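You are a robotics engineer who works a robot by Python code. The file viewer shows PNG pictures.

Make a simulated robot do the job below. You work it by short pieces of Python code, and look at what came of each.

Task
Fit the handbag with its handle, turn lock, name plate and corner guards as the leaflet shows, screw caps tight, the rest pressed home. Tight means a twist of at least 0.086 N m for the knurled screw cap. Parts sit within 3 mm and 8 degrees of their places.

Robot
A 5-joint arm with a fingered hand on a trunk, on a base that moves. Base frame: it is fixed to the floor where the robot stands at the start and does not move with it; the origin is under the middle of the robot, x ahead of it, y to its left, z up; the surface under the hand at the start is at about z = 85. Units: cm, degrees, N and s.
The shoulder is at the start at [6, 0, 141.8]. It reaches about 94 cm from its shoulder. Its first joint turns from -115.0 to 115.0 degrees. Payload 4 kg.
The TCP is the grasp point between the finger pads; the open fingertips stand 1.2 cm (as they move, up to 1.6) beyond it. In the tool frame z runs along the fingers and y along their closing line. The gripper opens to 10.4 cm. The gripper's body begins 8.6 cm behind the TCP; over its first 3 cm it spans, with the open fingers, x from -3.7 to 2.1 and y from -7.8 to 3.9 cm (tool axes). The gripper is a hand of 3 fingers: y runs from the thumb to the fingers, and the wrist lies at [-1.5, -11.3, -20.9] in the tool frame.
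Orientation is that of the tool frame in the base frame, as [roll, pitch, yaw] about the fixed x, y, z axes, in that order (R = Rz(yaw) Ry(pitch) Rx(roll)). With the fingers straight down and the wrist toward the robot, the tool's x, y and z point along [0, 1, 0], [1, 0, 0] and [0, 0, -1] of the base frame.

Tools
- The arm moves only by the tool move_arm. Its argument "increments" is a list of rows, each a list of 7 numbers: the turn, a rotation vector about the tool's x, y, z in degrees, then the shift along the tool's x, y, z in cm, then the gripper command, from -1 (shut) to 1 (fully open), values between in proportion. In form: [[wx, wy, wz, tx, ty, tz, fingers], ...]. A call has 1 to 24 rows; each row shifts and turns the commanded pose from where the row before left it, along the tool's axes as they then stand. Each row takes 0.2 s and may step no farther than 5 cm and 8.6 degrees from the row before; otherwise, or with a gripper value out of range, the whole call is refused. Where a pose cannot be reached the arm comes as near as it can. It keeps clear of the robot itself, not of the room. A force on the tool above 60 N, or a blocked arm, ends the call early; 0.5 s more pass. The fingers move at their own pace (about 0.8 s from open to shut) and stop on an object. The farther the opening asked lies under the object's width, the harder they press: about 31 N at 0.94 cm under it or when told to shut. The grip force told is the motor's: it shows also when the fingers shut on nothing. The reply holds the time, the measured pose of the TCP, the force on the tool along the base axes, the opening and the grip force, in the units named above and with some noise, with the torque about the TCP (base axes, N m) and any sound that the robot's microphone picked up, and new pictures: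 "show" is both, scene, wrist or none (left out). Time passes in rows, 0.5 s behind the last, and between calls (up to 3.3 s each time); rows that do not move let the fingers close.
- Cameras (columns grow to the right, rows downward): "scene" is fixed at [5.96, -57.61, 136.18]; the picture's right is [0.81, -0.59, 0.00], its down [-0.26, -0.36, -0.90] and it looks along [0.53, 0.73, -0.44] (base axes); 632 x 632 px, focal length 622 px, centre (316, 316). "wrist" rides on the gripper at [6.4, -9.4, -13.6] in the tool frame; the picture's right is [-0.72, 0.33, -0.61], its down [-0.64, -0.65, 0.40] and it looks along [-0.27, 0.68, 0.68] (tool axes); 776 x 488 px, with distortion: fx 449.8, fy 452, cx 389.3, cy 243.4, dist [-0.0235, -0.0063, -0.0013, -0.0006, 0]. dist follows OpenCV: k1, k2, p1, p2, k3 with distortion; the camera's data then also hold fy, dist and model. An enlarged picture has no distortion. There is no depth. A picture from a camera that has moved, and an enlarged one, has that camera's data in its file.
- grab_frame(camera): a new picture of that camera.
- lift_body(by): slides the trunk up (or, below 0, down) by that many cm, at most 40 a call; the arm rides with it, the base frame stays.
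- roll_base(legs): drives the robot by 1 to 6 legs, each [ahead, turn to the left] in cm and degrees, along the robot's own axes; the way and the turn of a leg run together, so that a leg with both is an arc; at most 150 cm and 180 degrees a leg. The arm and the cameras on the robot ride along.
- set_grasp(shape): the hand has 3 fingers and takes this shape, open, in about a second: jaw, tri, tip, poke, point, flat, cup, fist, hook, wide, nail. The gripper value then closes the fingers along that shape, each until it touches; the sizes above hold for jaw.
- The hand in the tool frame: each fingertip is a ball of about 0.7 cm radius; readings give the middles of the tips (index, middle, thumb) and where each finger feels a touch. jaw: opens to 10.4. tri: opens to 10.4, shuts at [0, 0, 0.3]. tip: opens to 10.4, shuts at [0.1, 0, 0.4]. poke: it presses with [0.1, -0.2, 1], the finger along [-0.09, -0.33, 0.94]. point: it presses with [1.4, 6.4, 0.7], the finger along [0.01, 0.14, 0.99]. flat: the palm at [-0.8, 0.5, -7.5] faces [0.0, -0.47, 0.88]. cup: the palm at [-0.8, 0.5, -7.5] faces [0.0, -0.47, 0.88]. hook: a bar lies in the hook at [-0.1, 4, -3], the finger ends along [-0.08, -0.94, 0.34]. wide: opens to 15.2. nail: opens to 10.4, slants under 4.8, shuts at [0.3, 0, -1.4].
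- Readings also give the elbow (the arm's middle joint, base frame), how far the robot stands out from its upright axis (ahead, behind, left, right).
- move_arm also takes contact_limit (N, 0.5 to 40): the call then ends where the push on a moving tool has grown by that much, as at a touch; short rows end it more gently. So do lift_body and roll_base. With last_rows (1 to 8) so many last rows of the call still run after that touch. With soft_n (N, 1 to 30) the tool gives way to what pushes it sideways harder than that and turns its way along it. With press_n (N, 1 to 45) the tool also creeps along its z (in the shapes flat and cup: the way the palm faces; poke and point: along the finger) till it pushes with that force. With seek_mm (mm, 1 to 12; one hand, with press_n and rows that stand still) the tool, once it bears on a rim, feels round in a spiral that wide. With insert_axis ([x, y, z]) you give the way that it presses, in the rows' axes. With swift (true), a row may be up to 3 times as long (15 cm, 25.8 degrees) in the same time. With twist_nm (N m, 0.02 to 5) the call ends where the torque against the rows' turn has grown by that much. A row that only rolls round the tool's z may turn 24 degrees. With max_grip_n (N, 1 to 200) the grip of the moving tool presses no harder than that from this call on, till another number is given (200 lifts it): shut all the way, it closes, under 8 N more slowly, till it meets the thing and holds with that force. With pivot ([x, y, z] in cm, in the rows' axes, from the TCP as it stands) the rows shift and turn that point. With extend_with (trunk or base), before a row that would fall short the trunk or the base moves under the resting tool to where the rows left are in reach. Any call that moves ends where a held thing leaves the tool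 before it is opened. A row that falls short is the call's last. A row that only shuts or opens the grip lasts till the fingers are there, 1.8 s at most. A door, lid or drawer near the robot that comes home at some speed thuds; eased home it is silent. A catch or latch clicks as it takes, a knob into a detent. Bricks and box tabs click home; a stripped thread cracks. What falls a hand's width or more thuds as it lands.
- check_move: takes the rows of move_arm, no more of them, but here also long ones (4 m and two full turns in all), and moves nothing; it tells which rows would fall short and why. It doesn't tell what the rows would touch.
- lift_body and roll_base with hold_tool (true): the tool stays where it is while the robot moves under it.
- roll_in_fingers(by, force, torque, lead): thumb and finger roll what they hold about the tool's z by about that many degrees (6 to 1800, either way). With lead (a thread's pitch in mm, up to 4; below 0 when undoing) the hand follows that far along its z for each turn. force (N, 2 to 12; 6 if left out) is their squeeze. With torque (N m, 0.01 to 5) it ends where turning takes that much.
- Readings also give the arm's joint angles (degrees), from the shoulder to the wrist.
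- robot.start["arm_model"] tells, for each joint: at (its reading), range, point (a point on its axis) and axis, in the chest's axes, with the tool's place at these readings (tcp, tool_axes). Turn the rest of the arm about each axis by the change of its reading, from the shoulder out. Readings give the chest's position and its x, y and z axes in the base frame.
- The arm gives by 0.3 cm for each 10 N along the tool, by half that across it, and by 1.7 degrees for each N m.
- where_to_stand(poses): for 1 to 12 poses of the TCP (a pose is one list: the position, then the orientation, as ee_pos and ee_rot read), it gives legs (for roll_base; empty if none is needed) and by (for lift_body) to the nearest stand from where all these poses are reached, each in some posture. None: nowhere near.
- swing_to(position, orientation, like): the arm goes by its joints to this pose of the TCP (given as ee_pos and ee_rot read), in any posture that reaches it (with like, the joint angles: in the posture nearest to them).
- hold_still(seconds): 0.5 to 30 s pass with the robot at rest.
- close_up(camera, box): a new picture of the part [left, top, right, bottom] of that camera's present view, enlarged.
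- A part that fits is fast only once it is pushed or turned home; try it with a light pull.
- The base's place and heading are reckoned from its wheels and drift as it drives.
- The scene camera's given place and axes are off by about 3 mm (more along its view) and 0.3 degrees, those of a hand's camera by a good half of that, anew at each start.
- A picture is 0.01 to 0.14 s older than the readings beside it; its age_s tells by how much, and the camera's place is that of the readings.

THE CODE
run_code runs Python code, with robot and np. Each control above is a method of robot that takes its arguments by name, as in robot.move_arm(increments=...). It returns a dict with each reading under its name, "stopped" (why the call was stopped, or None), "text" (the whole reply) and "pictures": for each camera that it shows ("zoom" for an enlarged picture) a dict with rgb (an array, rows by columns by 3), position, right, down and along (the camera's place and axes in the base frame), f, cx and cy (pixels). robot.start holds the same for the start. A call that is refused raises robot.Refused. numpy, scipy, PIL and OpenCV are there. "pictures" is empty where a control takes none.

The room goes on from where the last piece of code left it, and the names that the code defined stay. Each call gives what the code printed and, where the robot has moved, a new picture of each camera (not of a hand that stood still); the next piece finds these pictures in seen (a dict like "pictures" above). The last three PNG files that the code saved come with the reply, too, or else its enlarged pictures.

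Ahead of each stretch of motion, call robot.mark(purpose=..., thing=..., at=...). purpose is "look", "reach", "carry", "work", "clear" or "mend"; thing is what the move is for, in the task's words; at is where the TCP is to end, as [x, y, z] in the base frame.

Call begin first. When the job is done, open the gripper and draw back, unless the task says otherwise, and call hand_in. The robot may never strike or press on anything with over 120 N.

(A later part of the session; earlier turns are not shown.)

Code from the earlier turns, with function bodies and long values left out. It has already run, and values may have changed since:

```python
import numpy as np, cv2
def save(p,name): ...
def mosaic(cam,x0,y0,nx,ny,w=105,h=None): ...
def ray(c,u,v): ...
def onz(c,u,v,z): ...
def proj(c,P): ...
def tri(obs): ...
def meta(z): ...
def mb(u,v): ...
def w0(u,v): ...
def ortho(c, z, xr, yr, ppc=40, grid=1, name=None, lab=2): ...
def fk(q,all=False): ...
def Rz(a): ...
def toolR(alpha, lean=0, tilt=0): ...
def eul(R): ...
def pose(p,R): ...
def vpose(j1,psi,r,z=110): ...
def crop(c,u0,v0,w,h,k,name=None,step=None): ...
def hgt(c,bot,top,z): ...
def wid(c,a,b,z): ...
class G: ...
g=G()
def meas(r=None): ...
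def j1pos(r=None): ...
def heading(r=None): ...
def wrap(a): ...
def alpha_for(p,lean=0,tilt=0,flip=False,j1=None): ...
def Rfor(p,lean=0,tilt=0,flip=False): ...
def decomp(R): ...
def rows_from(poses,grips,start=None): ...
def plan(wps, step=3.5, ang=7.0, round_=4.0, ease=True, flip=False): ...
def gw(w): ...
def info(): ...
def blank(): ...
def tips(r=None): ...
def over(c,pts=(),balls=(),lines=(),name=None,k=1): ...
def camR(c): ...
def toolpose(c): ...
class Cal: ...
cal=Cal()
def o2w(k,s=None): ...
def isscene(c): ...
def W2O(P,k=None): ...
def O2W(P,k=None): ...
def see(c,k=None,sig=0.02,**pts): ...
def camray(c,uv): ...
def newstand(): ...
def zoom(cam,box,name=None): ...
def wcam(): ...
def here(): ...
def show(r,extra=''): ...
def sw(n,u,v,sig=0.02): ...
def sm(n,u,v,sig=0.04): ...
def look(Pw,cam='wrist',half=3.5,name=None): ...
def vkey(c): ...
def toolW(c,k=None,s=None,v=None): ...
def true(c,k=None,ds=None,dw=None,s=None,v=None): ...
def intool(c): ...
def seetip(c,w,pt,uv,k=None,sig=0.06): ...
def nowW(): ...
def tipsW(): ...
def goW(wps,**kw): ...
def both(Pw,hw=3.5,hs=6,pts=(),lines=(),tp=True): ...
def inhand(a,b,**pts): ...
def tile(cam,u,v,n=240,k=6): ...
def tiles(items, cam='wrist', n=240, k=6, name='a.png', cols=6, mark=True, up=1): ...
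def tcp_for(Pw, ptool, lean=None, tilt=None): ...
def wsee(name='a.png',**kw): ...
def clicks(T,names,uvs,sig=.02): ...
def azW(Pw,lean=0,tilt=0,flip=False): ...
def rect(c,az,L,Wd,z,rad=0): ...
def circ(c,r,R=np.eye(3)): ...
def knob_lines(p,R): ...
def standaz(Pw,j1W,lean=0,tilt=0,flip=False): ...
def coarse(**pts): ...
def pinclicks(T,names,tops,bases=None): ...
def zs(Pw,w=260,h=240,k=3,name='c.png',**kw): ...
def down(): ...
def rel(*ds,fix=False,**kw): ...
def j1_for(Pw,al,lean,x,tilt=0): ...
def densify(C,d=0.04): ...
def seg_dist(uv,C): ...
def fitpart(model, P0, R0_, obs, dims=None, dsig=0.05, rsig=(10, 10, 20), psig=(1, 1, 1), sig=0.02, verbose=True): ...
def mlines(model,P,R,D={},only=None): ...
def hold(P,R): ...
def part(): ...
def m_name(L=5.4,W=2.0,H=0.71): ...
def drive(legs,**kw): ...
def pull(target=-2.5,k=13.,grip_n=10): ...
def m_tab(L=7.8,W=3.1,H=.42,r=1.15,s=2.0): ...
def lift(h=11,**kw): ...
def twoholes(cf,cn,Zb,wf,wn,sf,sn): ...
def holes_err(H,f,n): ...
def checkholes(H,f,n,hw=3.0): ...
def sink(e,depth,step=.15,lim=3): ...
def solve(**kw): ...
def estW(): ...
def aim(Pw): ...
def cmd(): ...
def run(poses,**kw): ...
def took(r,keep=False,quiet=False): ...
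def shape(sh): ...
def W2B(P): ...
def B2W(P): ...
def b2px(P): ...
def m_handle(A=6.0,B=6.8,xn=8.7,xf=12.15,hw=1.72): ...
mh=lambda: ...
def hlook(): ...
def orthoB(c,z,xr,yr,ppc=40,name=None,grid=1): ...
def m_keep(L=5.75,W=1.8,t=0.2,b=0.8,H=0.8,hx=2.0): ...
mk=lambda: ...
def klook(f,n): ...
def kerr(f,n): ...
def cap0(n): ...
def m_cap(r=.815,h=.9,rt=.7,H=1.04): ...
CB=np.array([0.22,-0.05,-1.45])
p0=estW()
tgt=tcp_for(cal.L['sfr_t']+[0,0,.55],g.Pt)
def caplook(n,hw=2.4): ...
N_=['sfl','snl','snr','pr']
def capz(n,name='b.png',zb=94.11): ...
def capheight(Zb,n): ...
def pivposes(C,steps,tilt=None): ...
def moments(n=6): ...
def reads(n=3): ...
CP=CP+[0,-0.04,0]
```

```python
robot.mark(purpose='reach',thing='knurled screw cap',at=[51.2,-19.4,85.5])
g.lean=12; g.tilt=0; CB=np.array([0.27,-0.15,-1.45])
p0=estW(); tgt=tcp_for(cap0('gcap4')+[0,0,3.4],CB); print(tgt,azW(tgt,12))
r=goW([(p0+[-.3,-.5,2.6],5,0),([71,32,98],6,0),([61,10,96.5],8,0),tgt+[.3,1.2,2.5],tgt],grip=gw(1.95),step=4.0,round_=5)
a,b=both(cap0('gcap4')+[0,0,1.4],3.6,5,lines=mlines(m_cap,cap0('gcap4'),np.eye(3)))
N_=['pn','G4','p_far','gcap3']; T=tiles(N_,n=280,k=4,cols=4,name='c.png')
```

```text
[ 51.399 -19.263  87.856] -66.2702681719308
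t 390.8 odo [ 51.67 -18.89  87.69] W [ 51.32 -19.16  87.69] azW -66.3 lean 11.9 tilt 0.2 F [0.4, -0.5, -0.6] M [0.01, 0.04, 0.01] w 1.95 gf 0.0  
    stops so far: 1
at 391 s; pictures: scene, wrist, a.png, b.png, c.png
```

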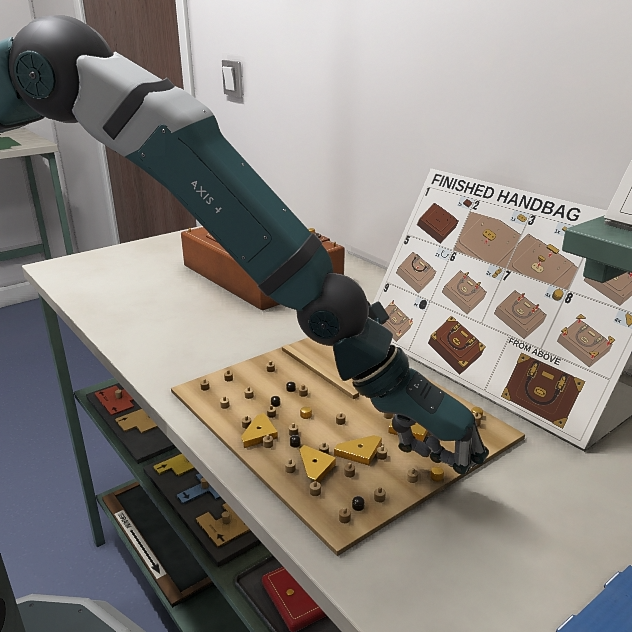

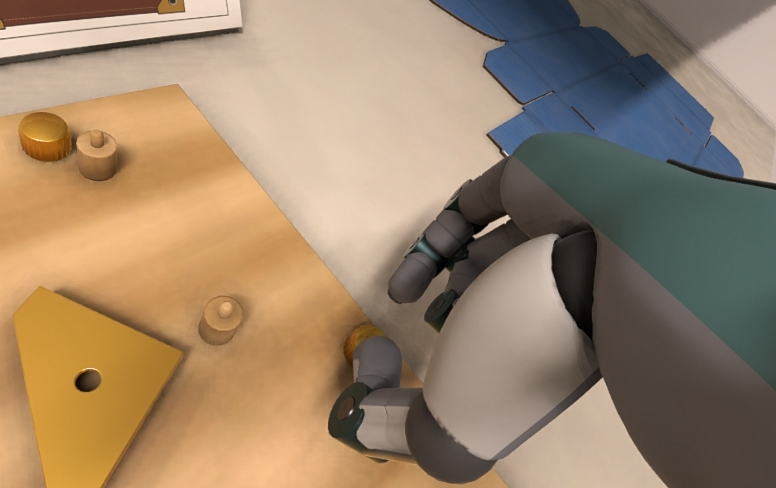

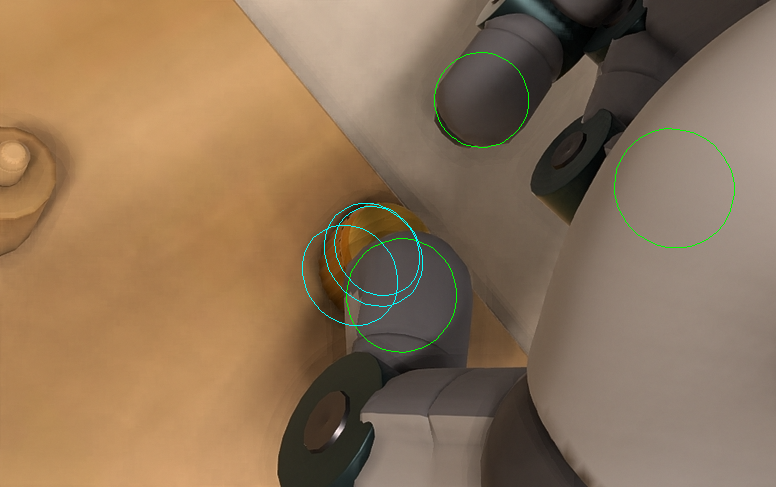

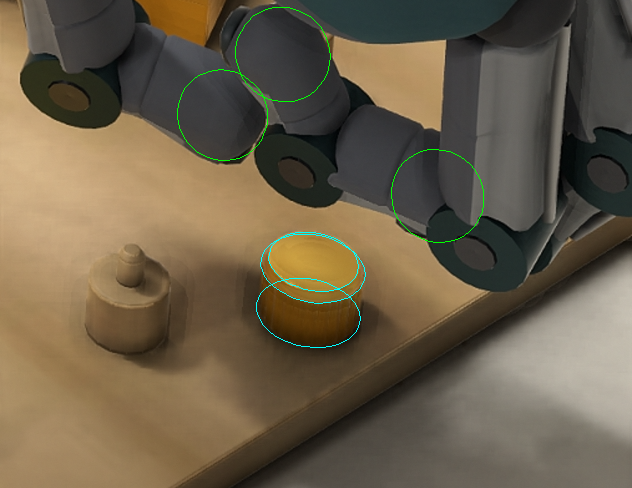

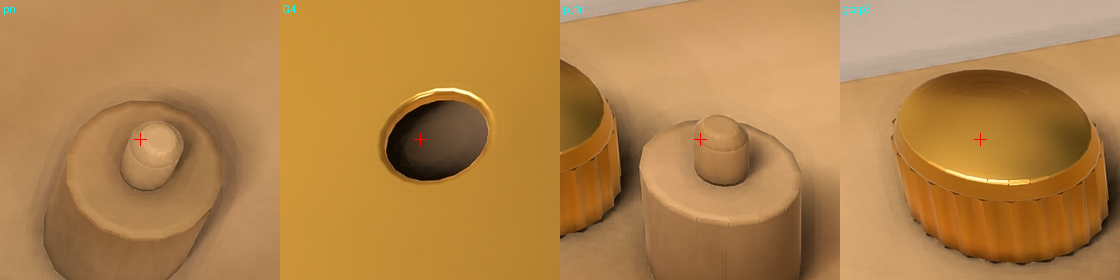

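```python
clicks(T,N_,[(158,136),(436,135),(722,126),(995,127)],sig=.03); solve(only=cal.k)
def capdown(n,h=1.08):
    tgt=tcp_for(cap0(n)+[0,0,h],CB); d=tgt-estW(); print(d)
    r=rel([d[0]*.6,d[1]*.6,-.5],[d[0]*.4,d[1]*.4,-.8],[0,0,(d[2]+1.3)*.65],[0,0,(d[2]+1.3)*.35],[0,0,0])
    return both(cap0(n)+[0,0,1.0],2.6,5,lines=mlines(m_cap,cap0(n),np.eye(3)))
a,b=capdown('gcap4')
```

```text
rms cm 0.036 worst [(('p_knob', 17, 'W'), [0.06, -0.04]), (('p_far', 17, 'W'), [-0.05, 0.03]), (('p3', 17, 'W'), [-0.06, -0.02])]
stand 17 [-0.347 -0.325  0.059] view [ 0.069  0.043 -0.13  -0.008  0.035  0.05 ]
[-0.041 -0.146 -2.023]
t 391.9 odo [ 51.7  -19.07  85.58] W [ 51.4  -19.35  85.58] azW -66.3 lean 11.9 tilt 0.3 F [-0.2, 0.3, 0.4] M [0.01, 0.01, 0.02] w 1.95 gf 0.0  
    stops so far: 1
at 392 s; pictures: scene, wrist, a.png, b.png
```

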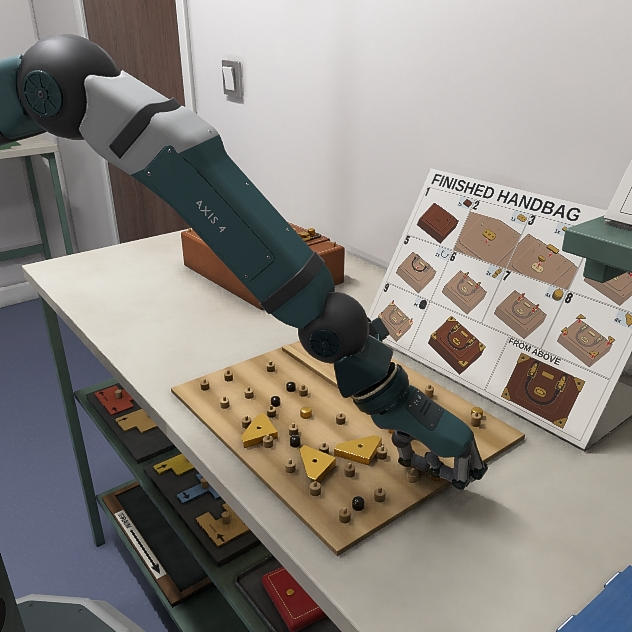

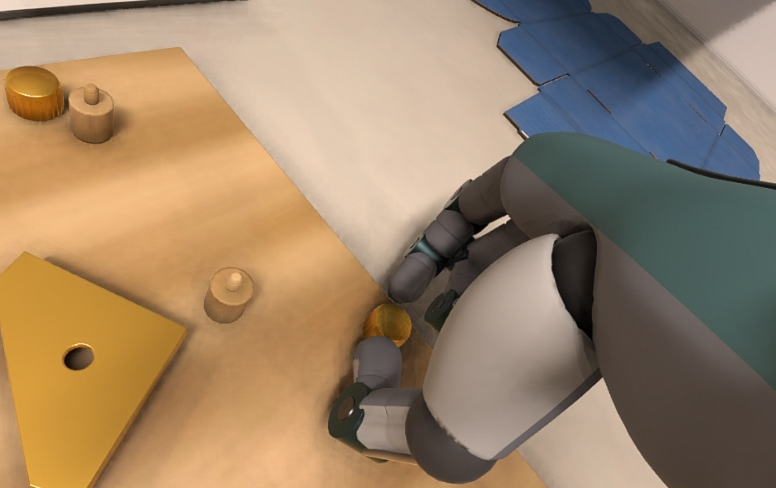

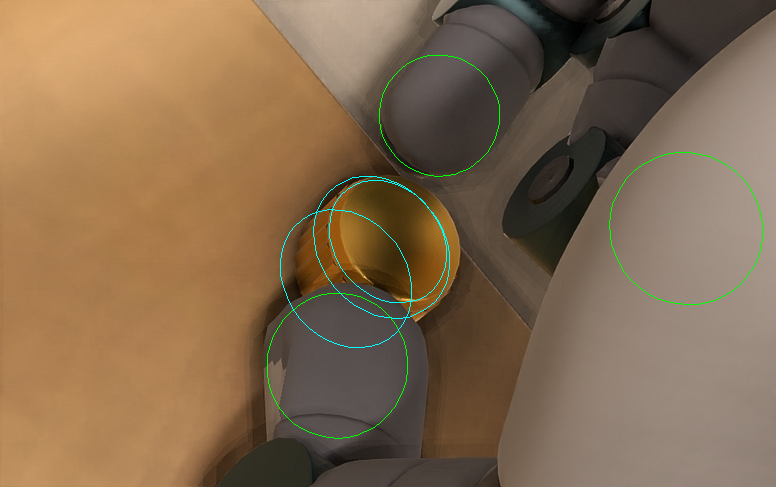

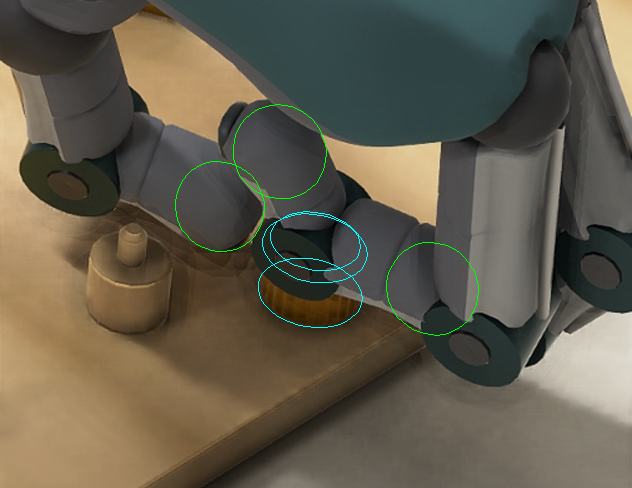

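```python
def cappick(dt,at):
    p,R=nowW(); d=R@np.array(dt,float)
    r=rel(d,[0,0,0],[0,0,0],grip=[g.grip,-1,-1],max_grip_n=6)
    robot.mark(purpose='carry',thing='knurled screw cap',at=at)
    r=rel([0,0,.25],[0,0,.45],[0,0,.7],grip=-1,max_grip_n=6); print(r['fingertips'])
    p,R=nowW(); P_=p+R@[.28,-.2,-1.45]-[0,0,.95]; hold(P_,Rz(decomp(R)[0]))
    return both(P_+[0,0,1.0],2.4,5,lines=mlines(m_cap,P_,np.eye(3)),tp=False)
a,b=cappick([-.08,-.08,.05],[76.1,55.6,93.9])
```

```text
t 393.4 odo [ 51.66 -18.97  85.47] W [ 51.37 -19.24  85.47] azW -66.4 lean 11.8 tilt 0.2 F [0.6, 0.4, -0.4] M [0.03, 0.01, 0.0] w 1.05 gf 5.6  
    mean force: [0.44, -0.07, -0.27]
    touch: [[0.2, 0.66, -1.26], -, [0.1, -0.81, -1.31]]
    stops so far: 1
t 394.4 odo [ 51.59 -19.02  86.76] W [ 51.3  -19.29  86.76] azW -66.4 lean 11.8 tilt 0.2 F [0.3, 0.6, -0.6] M [0.05, 0.0, -0.03] w 1.00 gf 6.0  
    touch: [[0.18, 0.75, -1.22], -, [0.21, -0.83, -1.41]]
    stops so far: 1
[[0.29, 1.17, -1.25], [-0.88, -0.22, -5.88], [0.33, -1.41, -1.54]]
in hand [ 0.086 -0.197 -0.52 ] part rpy now [  0.      0.    -66.374] tool az -66.4
at 394 s; pictures: scene, wrist, a.png, b.png
```

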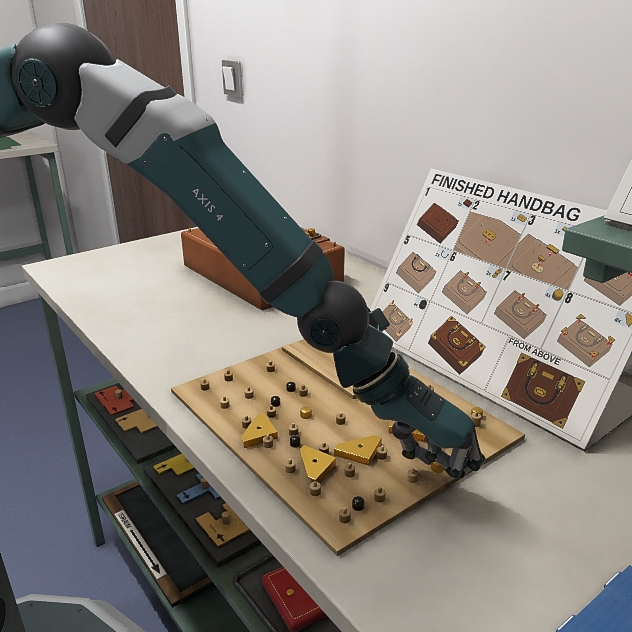

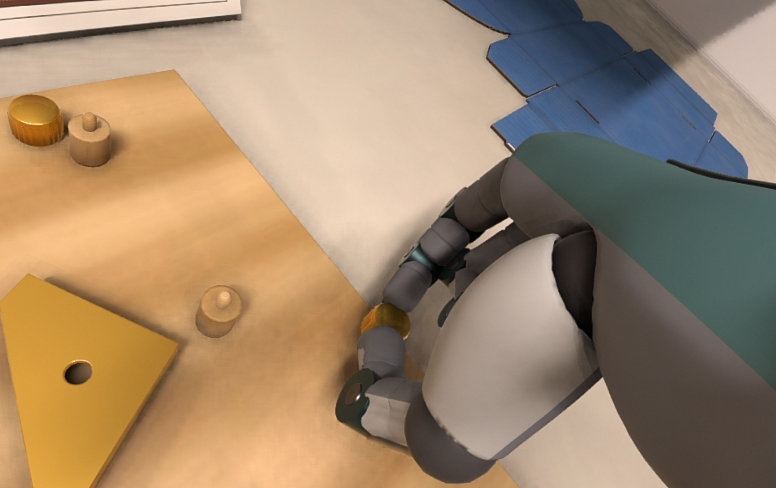

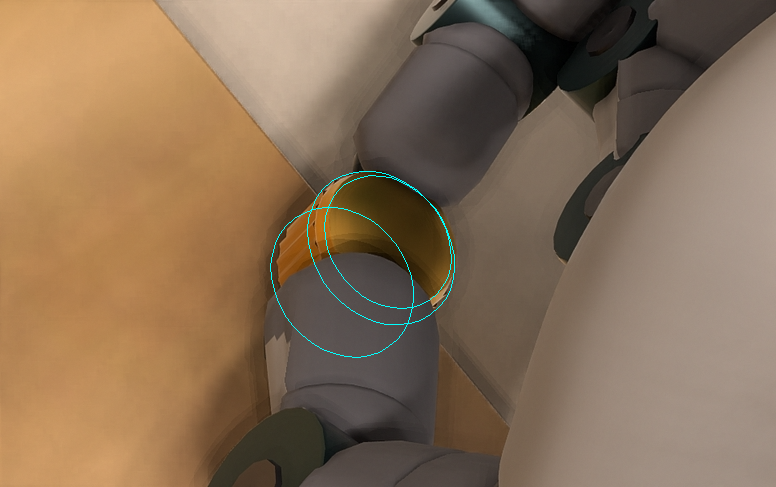

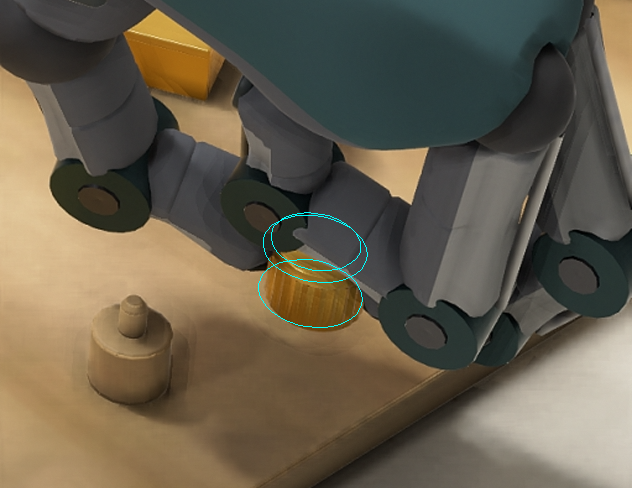

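```python
p0=estW(); tgt=tcp_for(cal.L['sfl_t']+[0,0,.5],g.Pt); print(tgt,azW(tgt,12))
r=goW([p0+[0,1,4],[60,10,97],[71,38,98],tgt+[-.2,-.8,2.2],tgt],grip=-1,step=4.0,round_=5)
Za,Zb=caplook('sfl')
N_=['cfl','snl']; T=tiles(N_,n=280,k=5,cols=6,name='c.png')
```

```text
[76.238 55.78  94.839] -1.4088093854641215
t 399.5 odo [76.75 55.88 95.08] W [76.38 55.64 95.08] azW -1.9 lean 12.2 tilt 0.1 F [-0.7, 0.1, 0.7] M [-0.05, 0.02, -0.01] w 0.99 gf 5.8  
    touch: [[0.18, 0.72, -1.2], -, [0.26, -0.8, -1.43]]
    stops so far: 1
cap [76.128 55.675 95.509] [ 0.383 -0.149 -1.913]
at 399 s; pictures: scene, wrist, a.png, b.png, c.png
```

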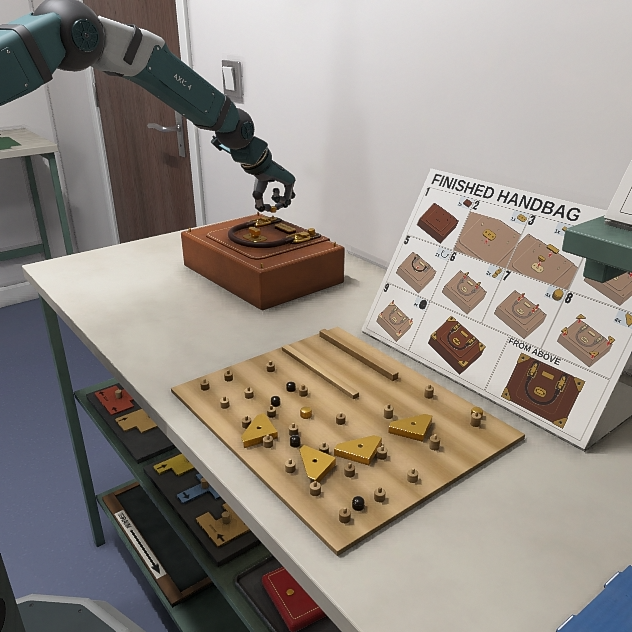

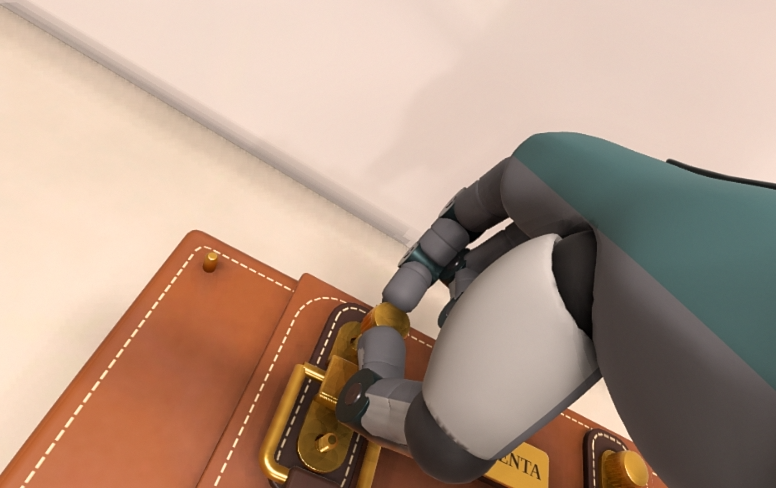

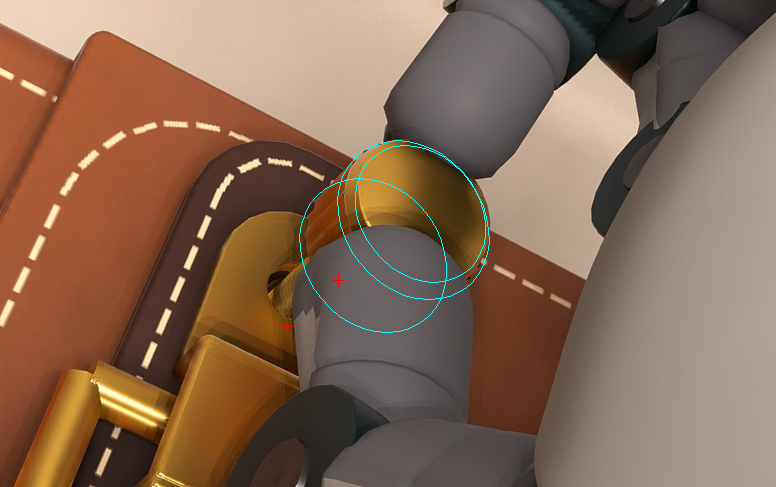

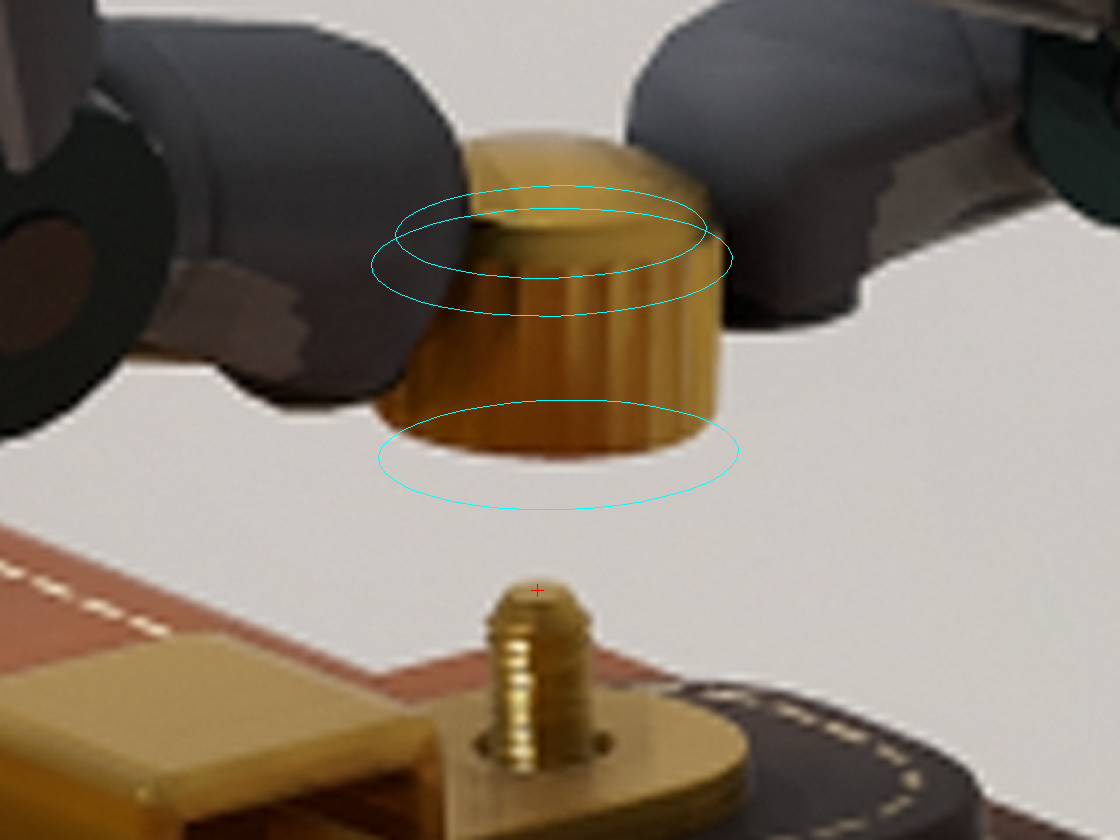

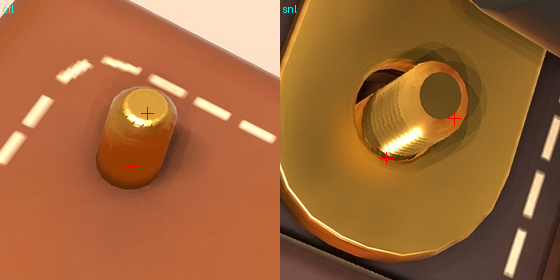

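```python
pinclicks(T,N_,[(146,104),(441,96)],[(128,160),None]); solve(only=cal.k)
def capfit(n,sb,ss,st,wb,ws,wt):
    a=true(Za); s=true(Zb); P_,R_=part()
    obs=[(s,'bot',sb),(s,'sh',ss),(s,'top',st),(a,'bot',wb),(a,'sh',ws),(a,'top',wt)]
    P_,R_,_=fitpart(m_cap,P_,R_,obs,rsig=(8,8,.1),psig=(.3,.3,.3)); hold(P_,R_)
    L=mlines(m_cap,P_,R_); over(a,lines=L,name='a.png'); over(s,lines=L,name='b.png')
    e=cal.L[n+'_t']-P_; print(e); return e
e=capfit('sfl',[(545,460),(715,415),(380,412),(660,448)],[(570,268),(724,222),(480,264)],[(560,231),(550,131),(706,190)],[(301,235),(315,198)],[(340,205),(375,144)],[(357,205),(489,222),(478,262),(405,147)])
```

```text
rms cm 0.034 worst [(('p_knob', 17, 'W'), [0.06, -0.04]), (('p3', 17, 'W'), [-0.06, -0.02]), (('p_far', 17, 'W'), [-0.05, 0.03])]
stand 17 [-0.386 -0.378  0.098] view [-0.144 -0.038  0.067  0.002  0.002  0.023]
fit P [76.008 55.571 95.758] rpy [-0.741 -0.667 -1.849] {} rms 0.034 max 0.073 sd [0.029 0.015 0.012 0.828 1.416 0.1  ]
in hand [ 0.098 -0.174 -0.607] part rpy now [-0.741 -0.667 -1.849] tool az -1.9
[ 0.033  0.19  -0.892]
at 399 s; pictures: a.png, b.png
```

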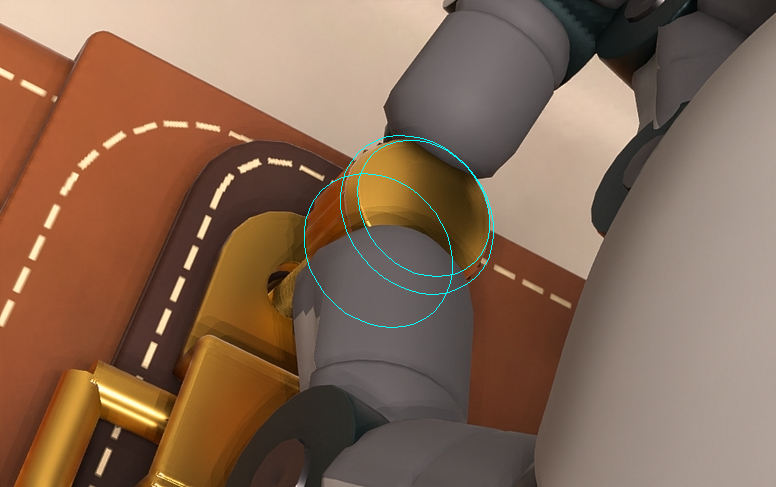

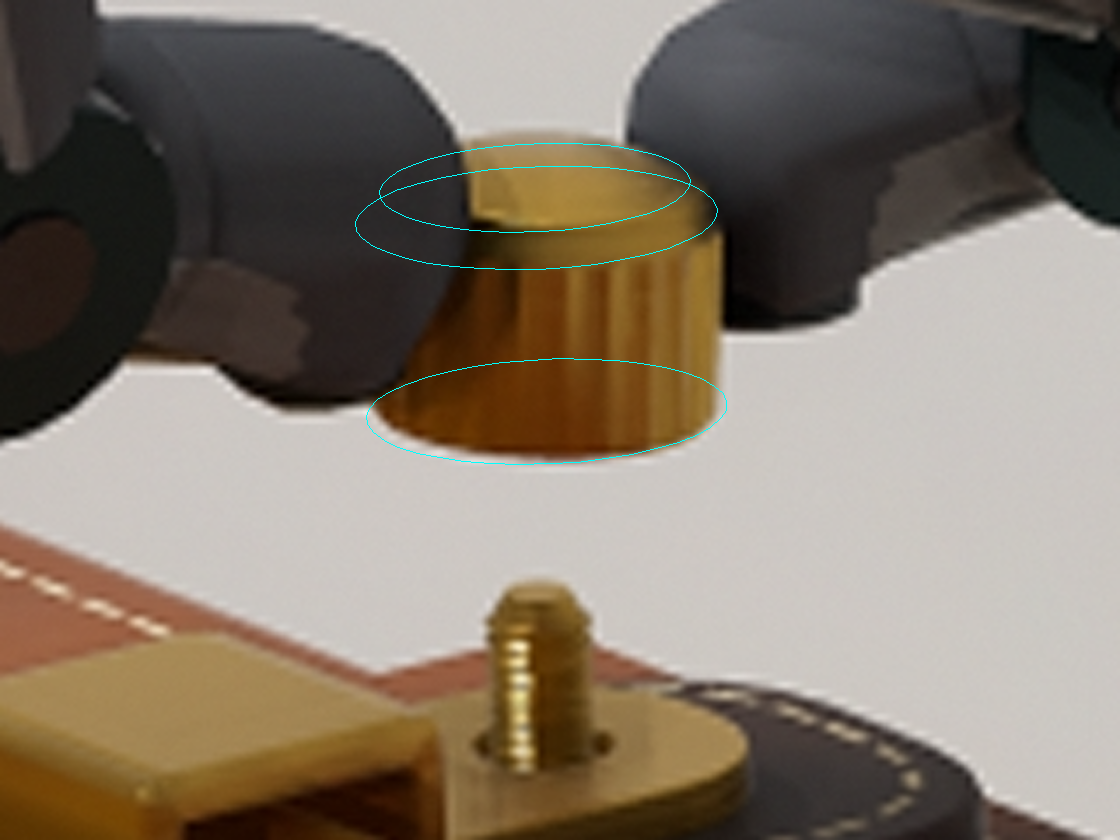

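```python
r=rel([e[0]*.6,e[1]*.6,-0.3],[e[0]*.4,e[1]*.4,-.35],[0,0,0],grip=-1)
Za,Zb=caplook('sfl'); T=tiles(N_,n=280,k=5,cols=6,name='c.png')
```

```text
t 400.3 odo [76.62 56.13 94.42] W [76.19 55.88 94.42] azW -1.4 lean 12.0 tilt -0.0 F [-0.6, -0.1, 0.3] M [0.0, 0.01, -0.01] w 0.99 gf 6.3  
    touch: [[0.21, 0.68, -1.21], -, [0.2, -0.71, -1.42]]
    stops so far: 1
cap [76.035 55.784 95.09 ] [-0.932 -0.758 -1.433]
at 400 s; pictures: scene, wrist, a.png, b.png, c.png
```

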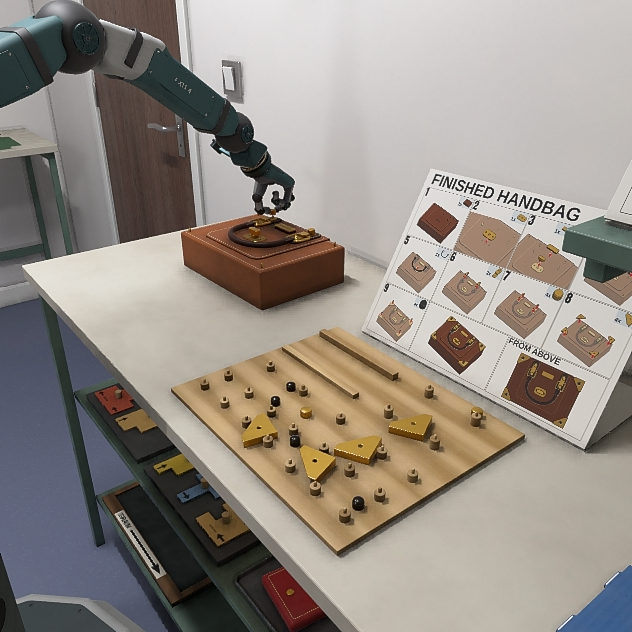

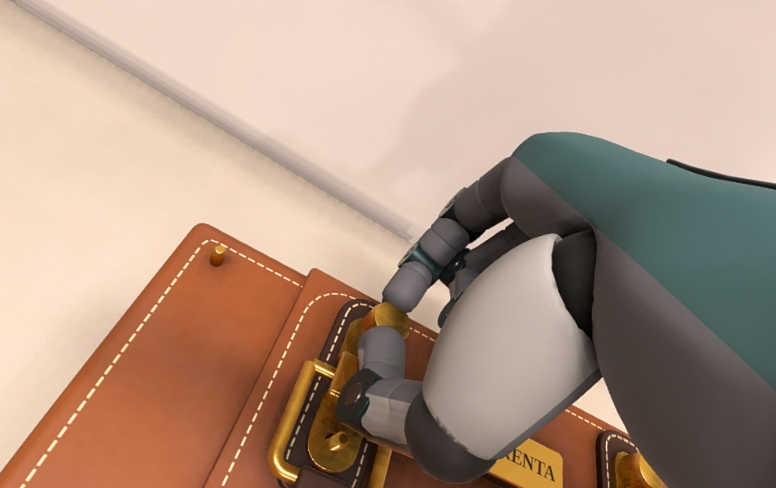

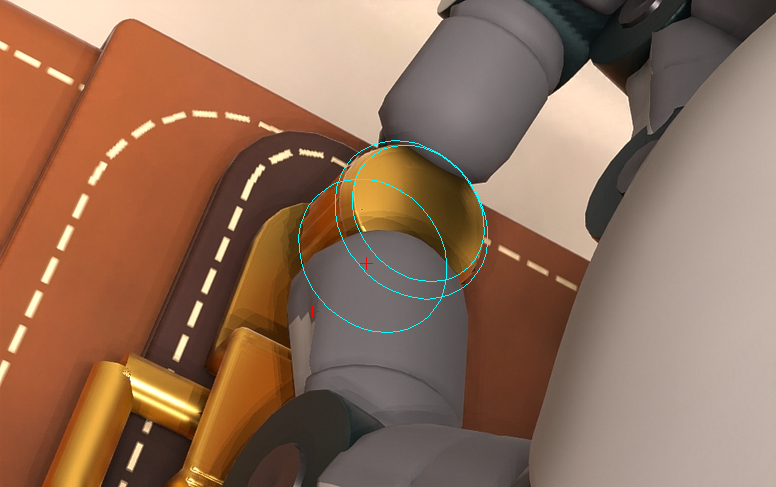

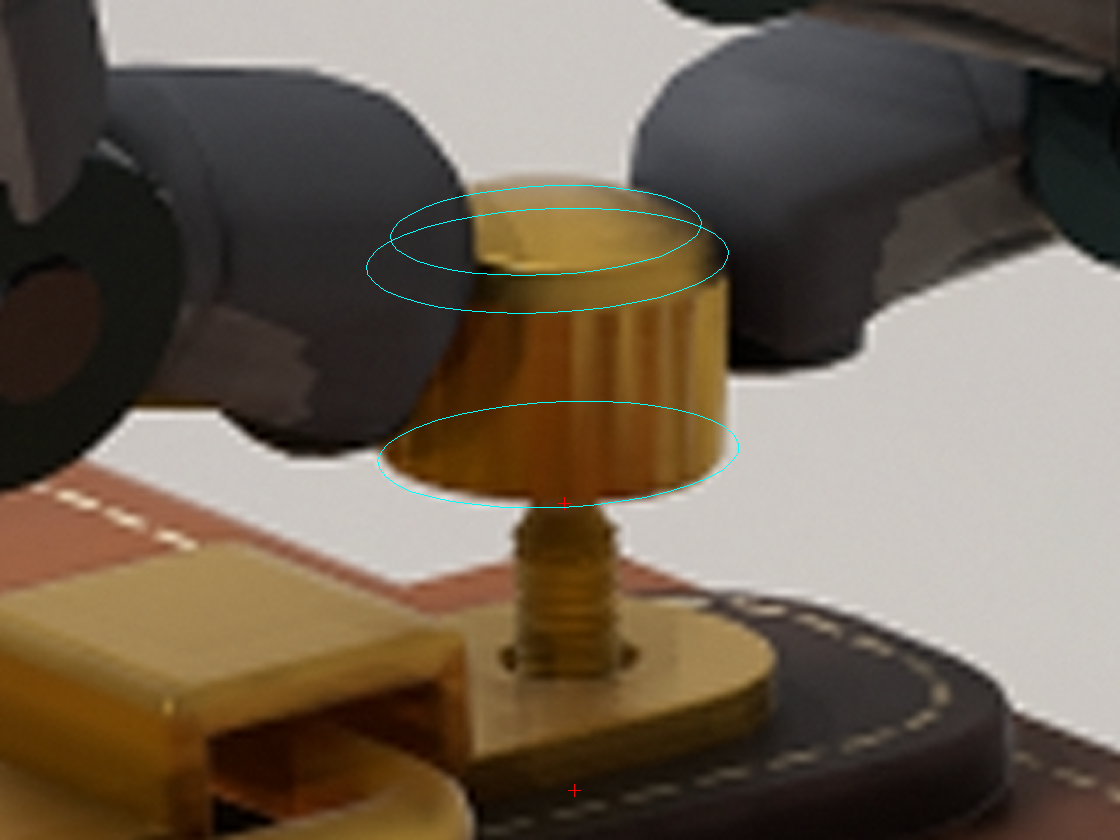

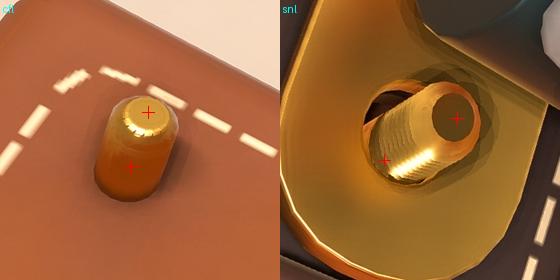

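```python
pinclicks(T,N_,[(145,113),(453,118)]); solve(only=cal.k)
P_,R_=part(); e=cal.L['sfl_t']-P_; print(e)
r=rel([e[0]+.015,e[1],-0.15],*[[0,0,-.12]]*7,contact_limit=2.5,grip=-1)
Za,Zb=caplook('sfl'); Zb=capz('sfl')
```

```text
rms cm 0.033 worst [(('p_knob', 17, 'W'), [0.06, -0.04]), (('p3', 17, 'W'), [-0.06, -0.02]), (('p_far', 17, 'W'), [-0.05, 0.03])]
stand 17 [-0.382 -0.386  0.092] view [ 0.013 -0.08   0.075  0.006 -0.001 -0.002]
[ 0.002  0.005 -0.246]
t 402.5 odo [76.63 56.18 93.85] W [76.21 55.92 93.85] azW -1.4 lean 12.0 tilt -0.1 F [0.2, 0.5, 0.3] M [-0.02, -0.01, 0.02] w 1.07 gf 6.5 STOP: stopped in row 8: the force on the tool changed by as much as was asked; the commanded pose now lies on the row's line, as far along as the tool got 
    touch: [[-0.03, 0.7, -0.94], -, [0.18, -0.92, -1.51]]
    stops so far: 1
    stopped in row 8: the force on the tool changed by as much as was asked; the commanded pose now lies on the row's line, as far along as the tool got
cap [76.035 55.889 94.465] [-0.89  -0.83  -1.418]
at 403 s; pictures: scene, wrist, a.png, b.png
```

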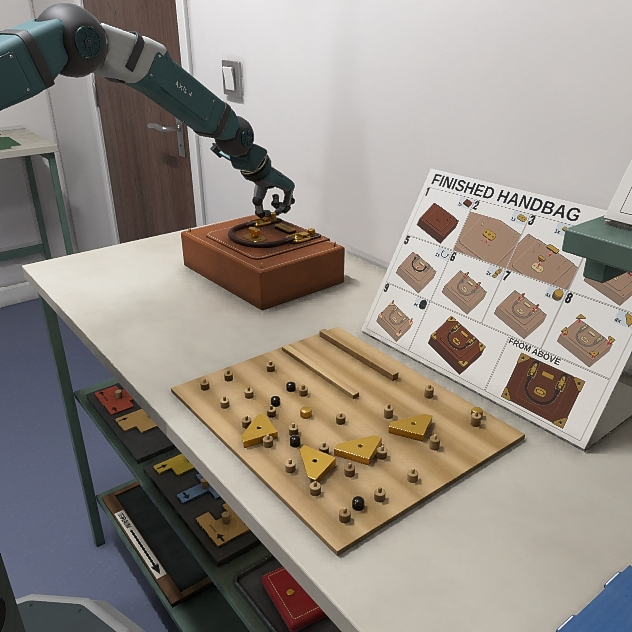

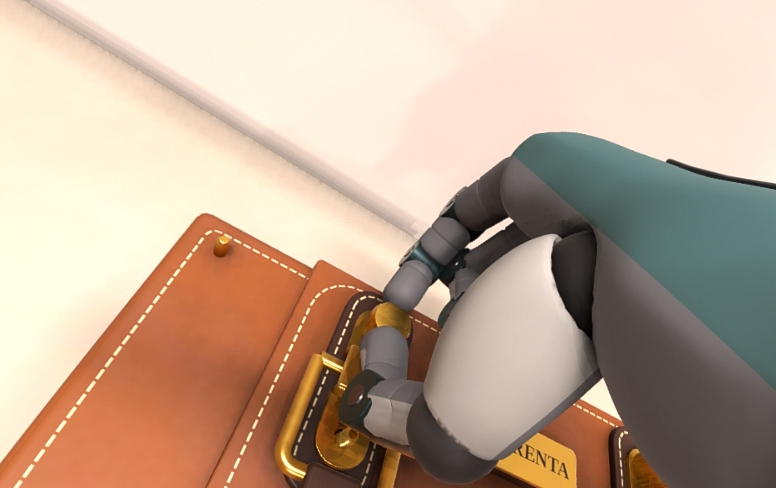

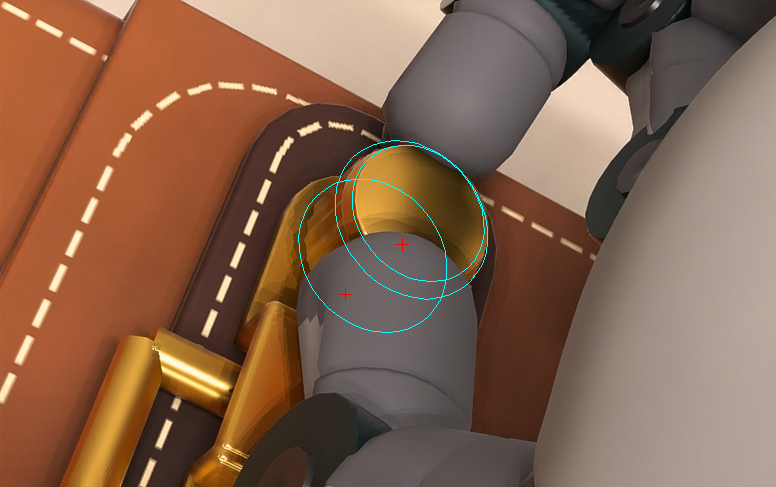

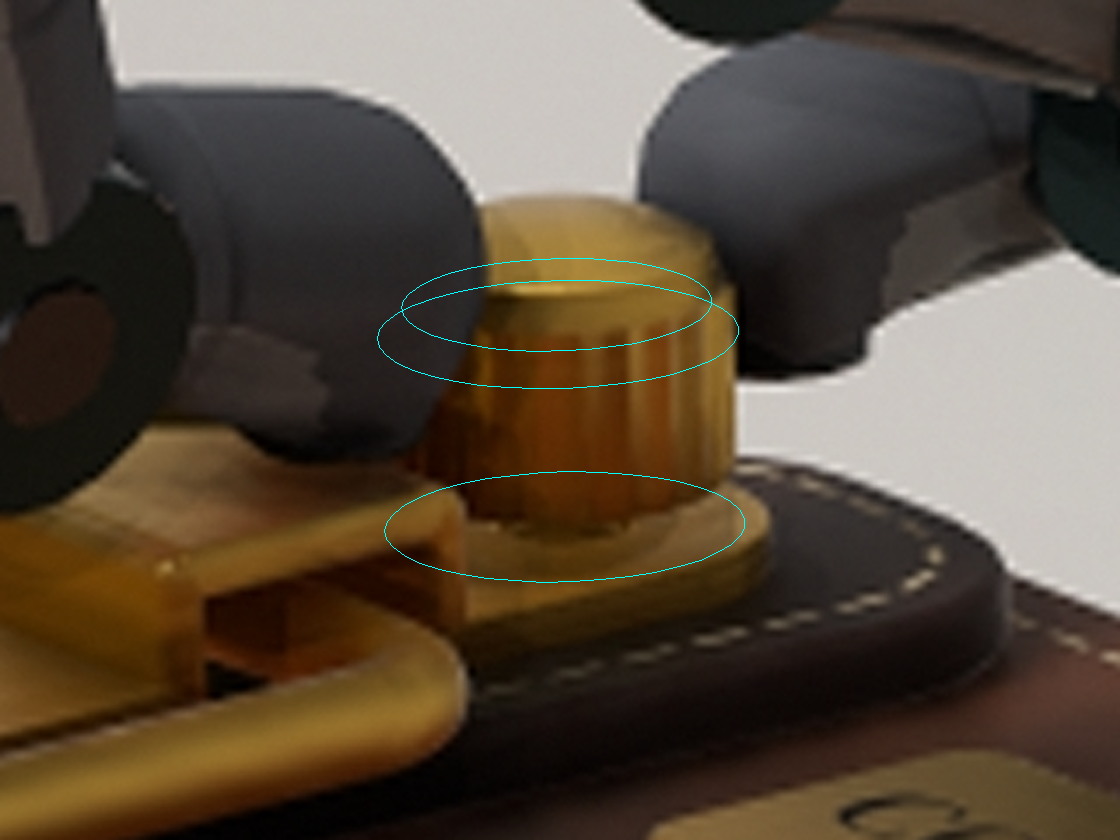

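```python
robot.mark(purpose='work',thing='knurled screw cap',at=[76.1,55.5,93.9])
p,R=here(); g.cmd=(p,Rfor(p,12,0)); CP=p+g.cmd[1]@[0.225,-0.19,-1.2]
r=run(pivposes(CP,[(12,0.02),(12,0.02),(8,0.02),(4,0.02),(0,0.02),(0,0.02)]),grip=gw(1.9)); g.lean=0
Zb=capz('sfl','c.png')
r=robot.roll_in_fingers(by=450,force=8,lead=0.3); took(r); print(r['fingertips'])
Zb=capz('sfl'); Za=look(cal.L['sfl_t'],'wrist',2.4,'a.png')
```

```text
t 404.2 odo [76.53 55.9  93.93] W [76.11 55.63 93.93] azW 14.7 lean 0.1 tilt 0.1 F [-0.4, -0.5, -0.1] M [-0.04, -0.01, 0.01] w 1.87 gf 0.1  
    stops so far: 1
t 428.6 odo [76.55 56.   93.87] W [76.13 55.73 93.87] azW 14.8 lean 0.1 tilt -0.0 F [-0.1, -0.6, -0.5] M [0.01, -0.01, -0.01] w 1.74 gf 0.1  
    mean force: [1.73, 1.21, 0.57]
    stops so far: 1
    fingers rolled: 449.0
    strokes: 11
[[0.82, 1.59, -1.29], [-0.9, -0.36, -4.91], [-0.18, -1.55, -1.58]]
at 429 s; pictures: scene, wrist, c.png, b.png, a.png
```

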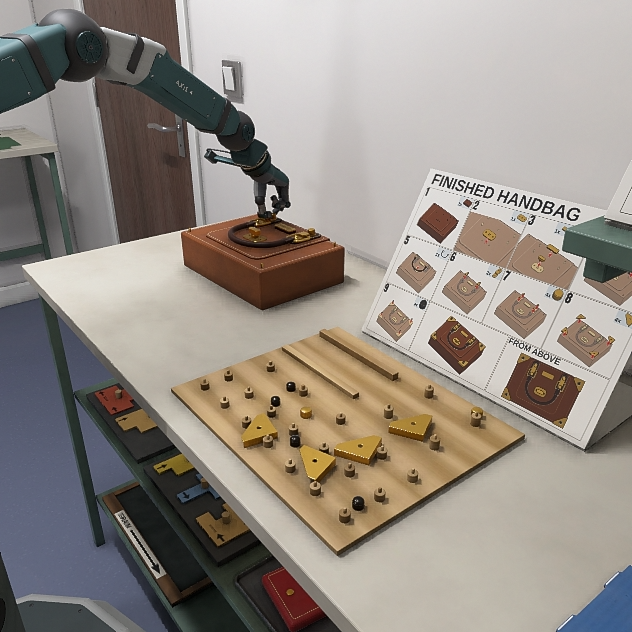

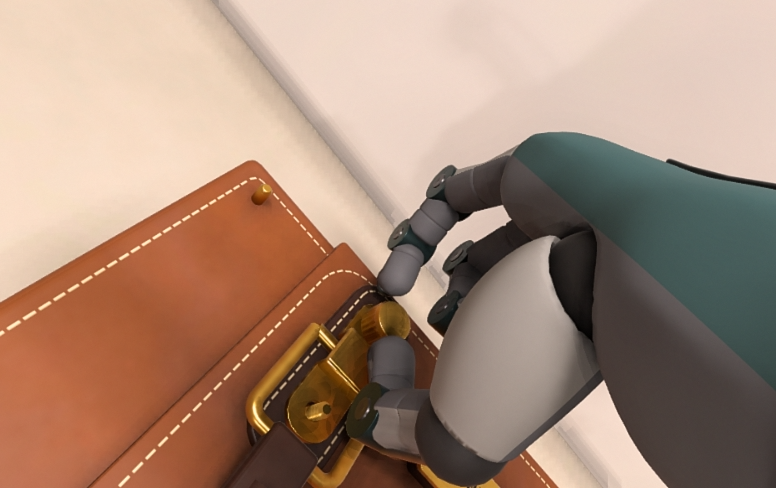

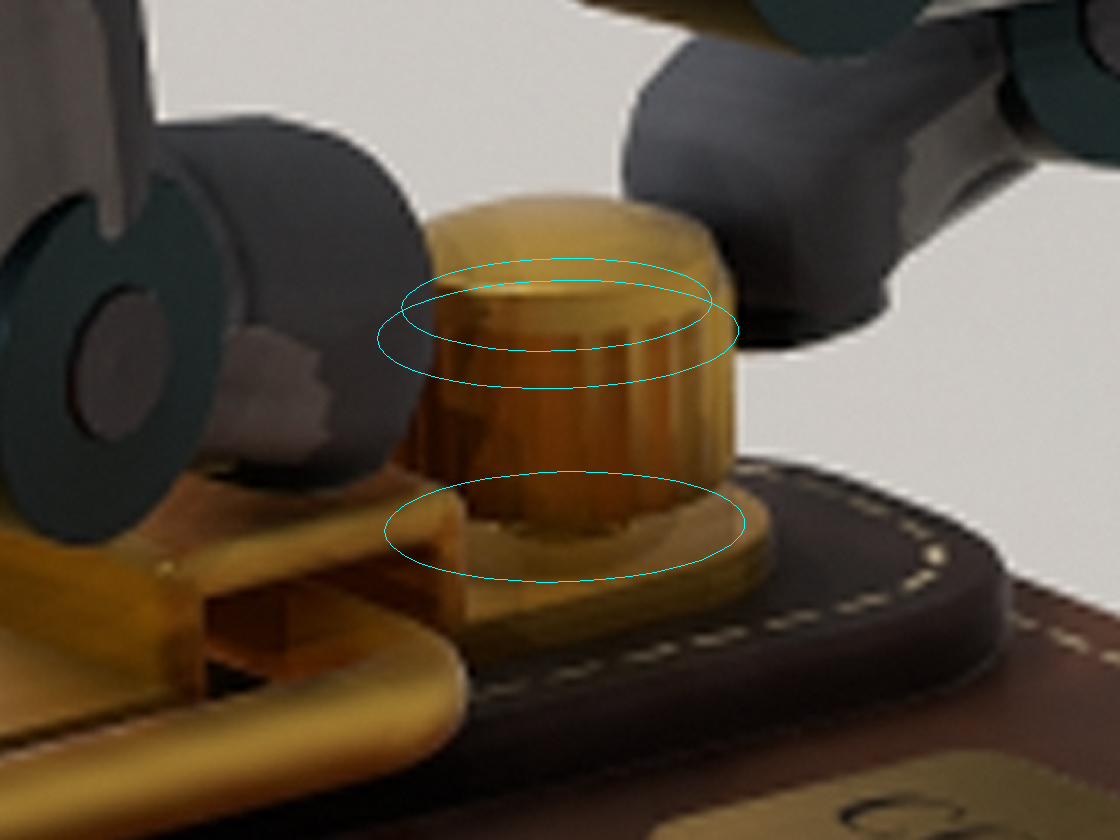

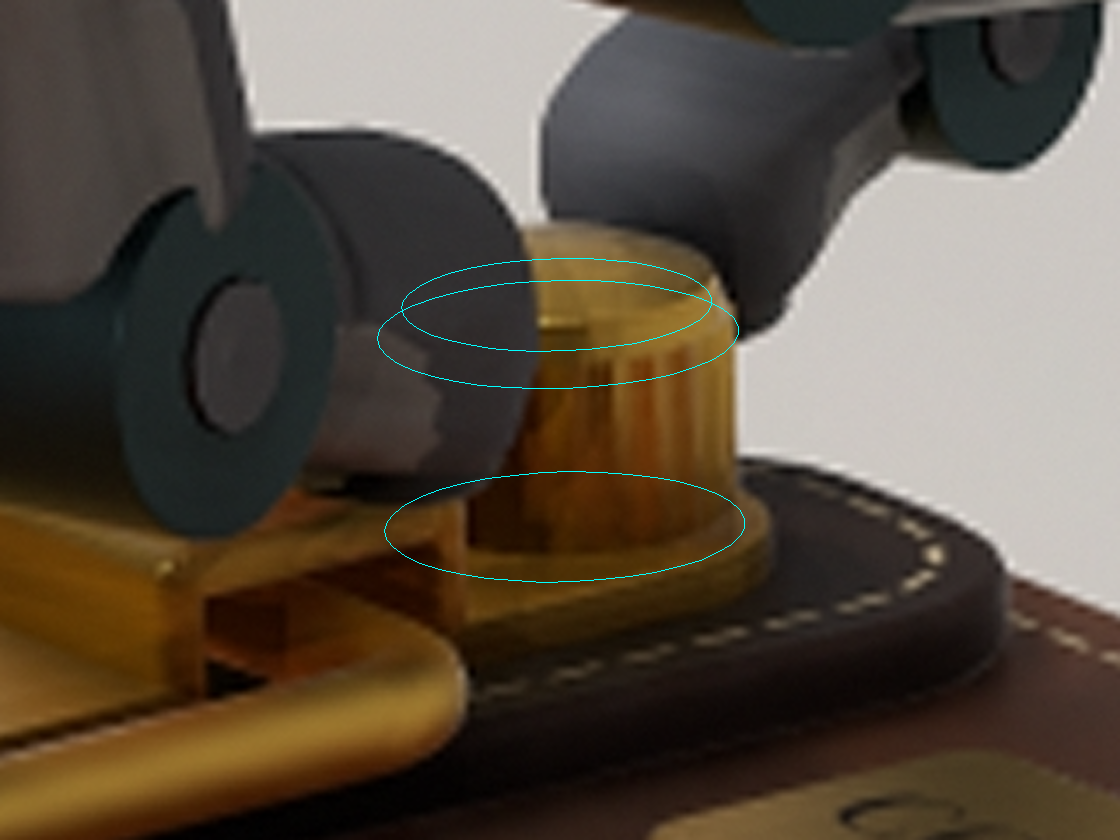

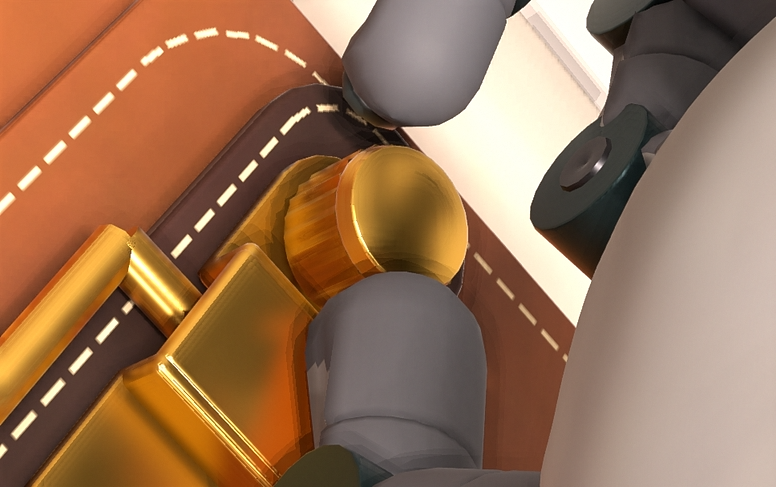

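```python
r=robot.roll_in_fingers(by=500,force=8,lead=0.1); took(r); print(r['fingertips'])
Zb=capz('sfl'); Za=look(cal.L['sfl_t'],'wrist',2.4,'a.png')
```

```text
t 454.9 odo [76.64 56.04 93.94] W [76.21 55.77 93.94] azW 14.7 lean 0.1 tilt -0.0 F [-0.3, 0.1, -0.9] M [-0.02, -0.01, -0.02] w 1.92 gf 0.1 STOP: it turns too hard, or the strokes slip, at about 0.12 N m 
    mean force: [1.61, 0.28, 1.04]
    stops so far: 1
    fingers rolled: 481.0
    strokes: 12
    stopped: it turns too hard, or the strokes slip, at about 0.12 N m
[[0.24, 1.72, -1.34], [-0.93, -0.36, -5.09], [0.38, -1.59, -1.7]]
at 455 s; pictures: scene, wrist, b.png, a.png
```

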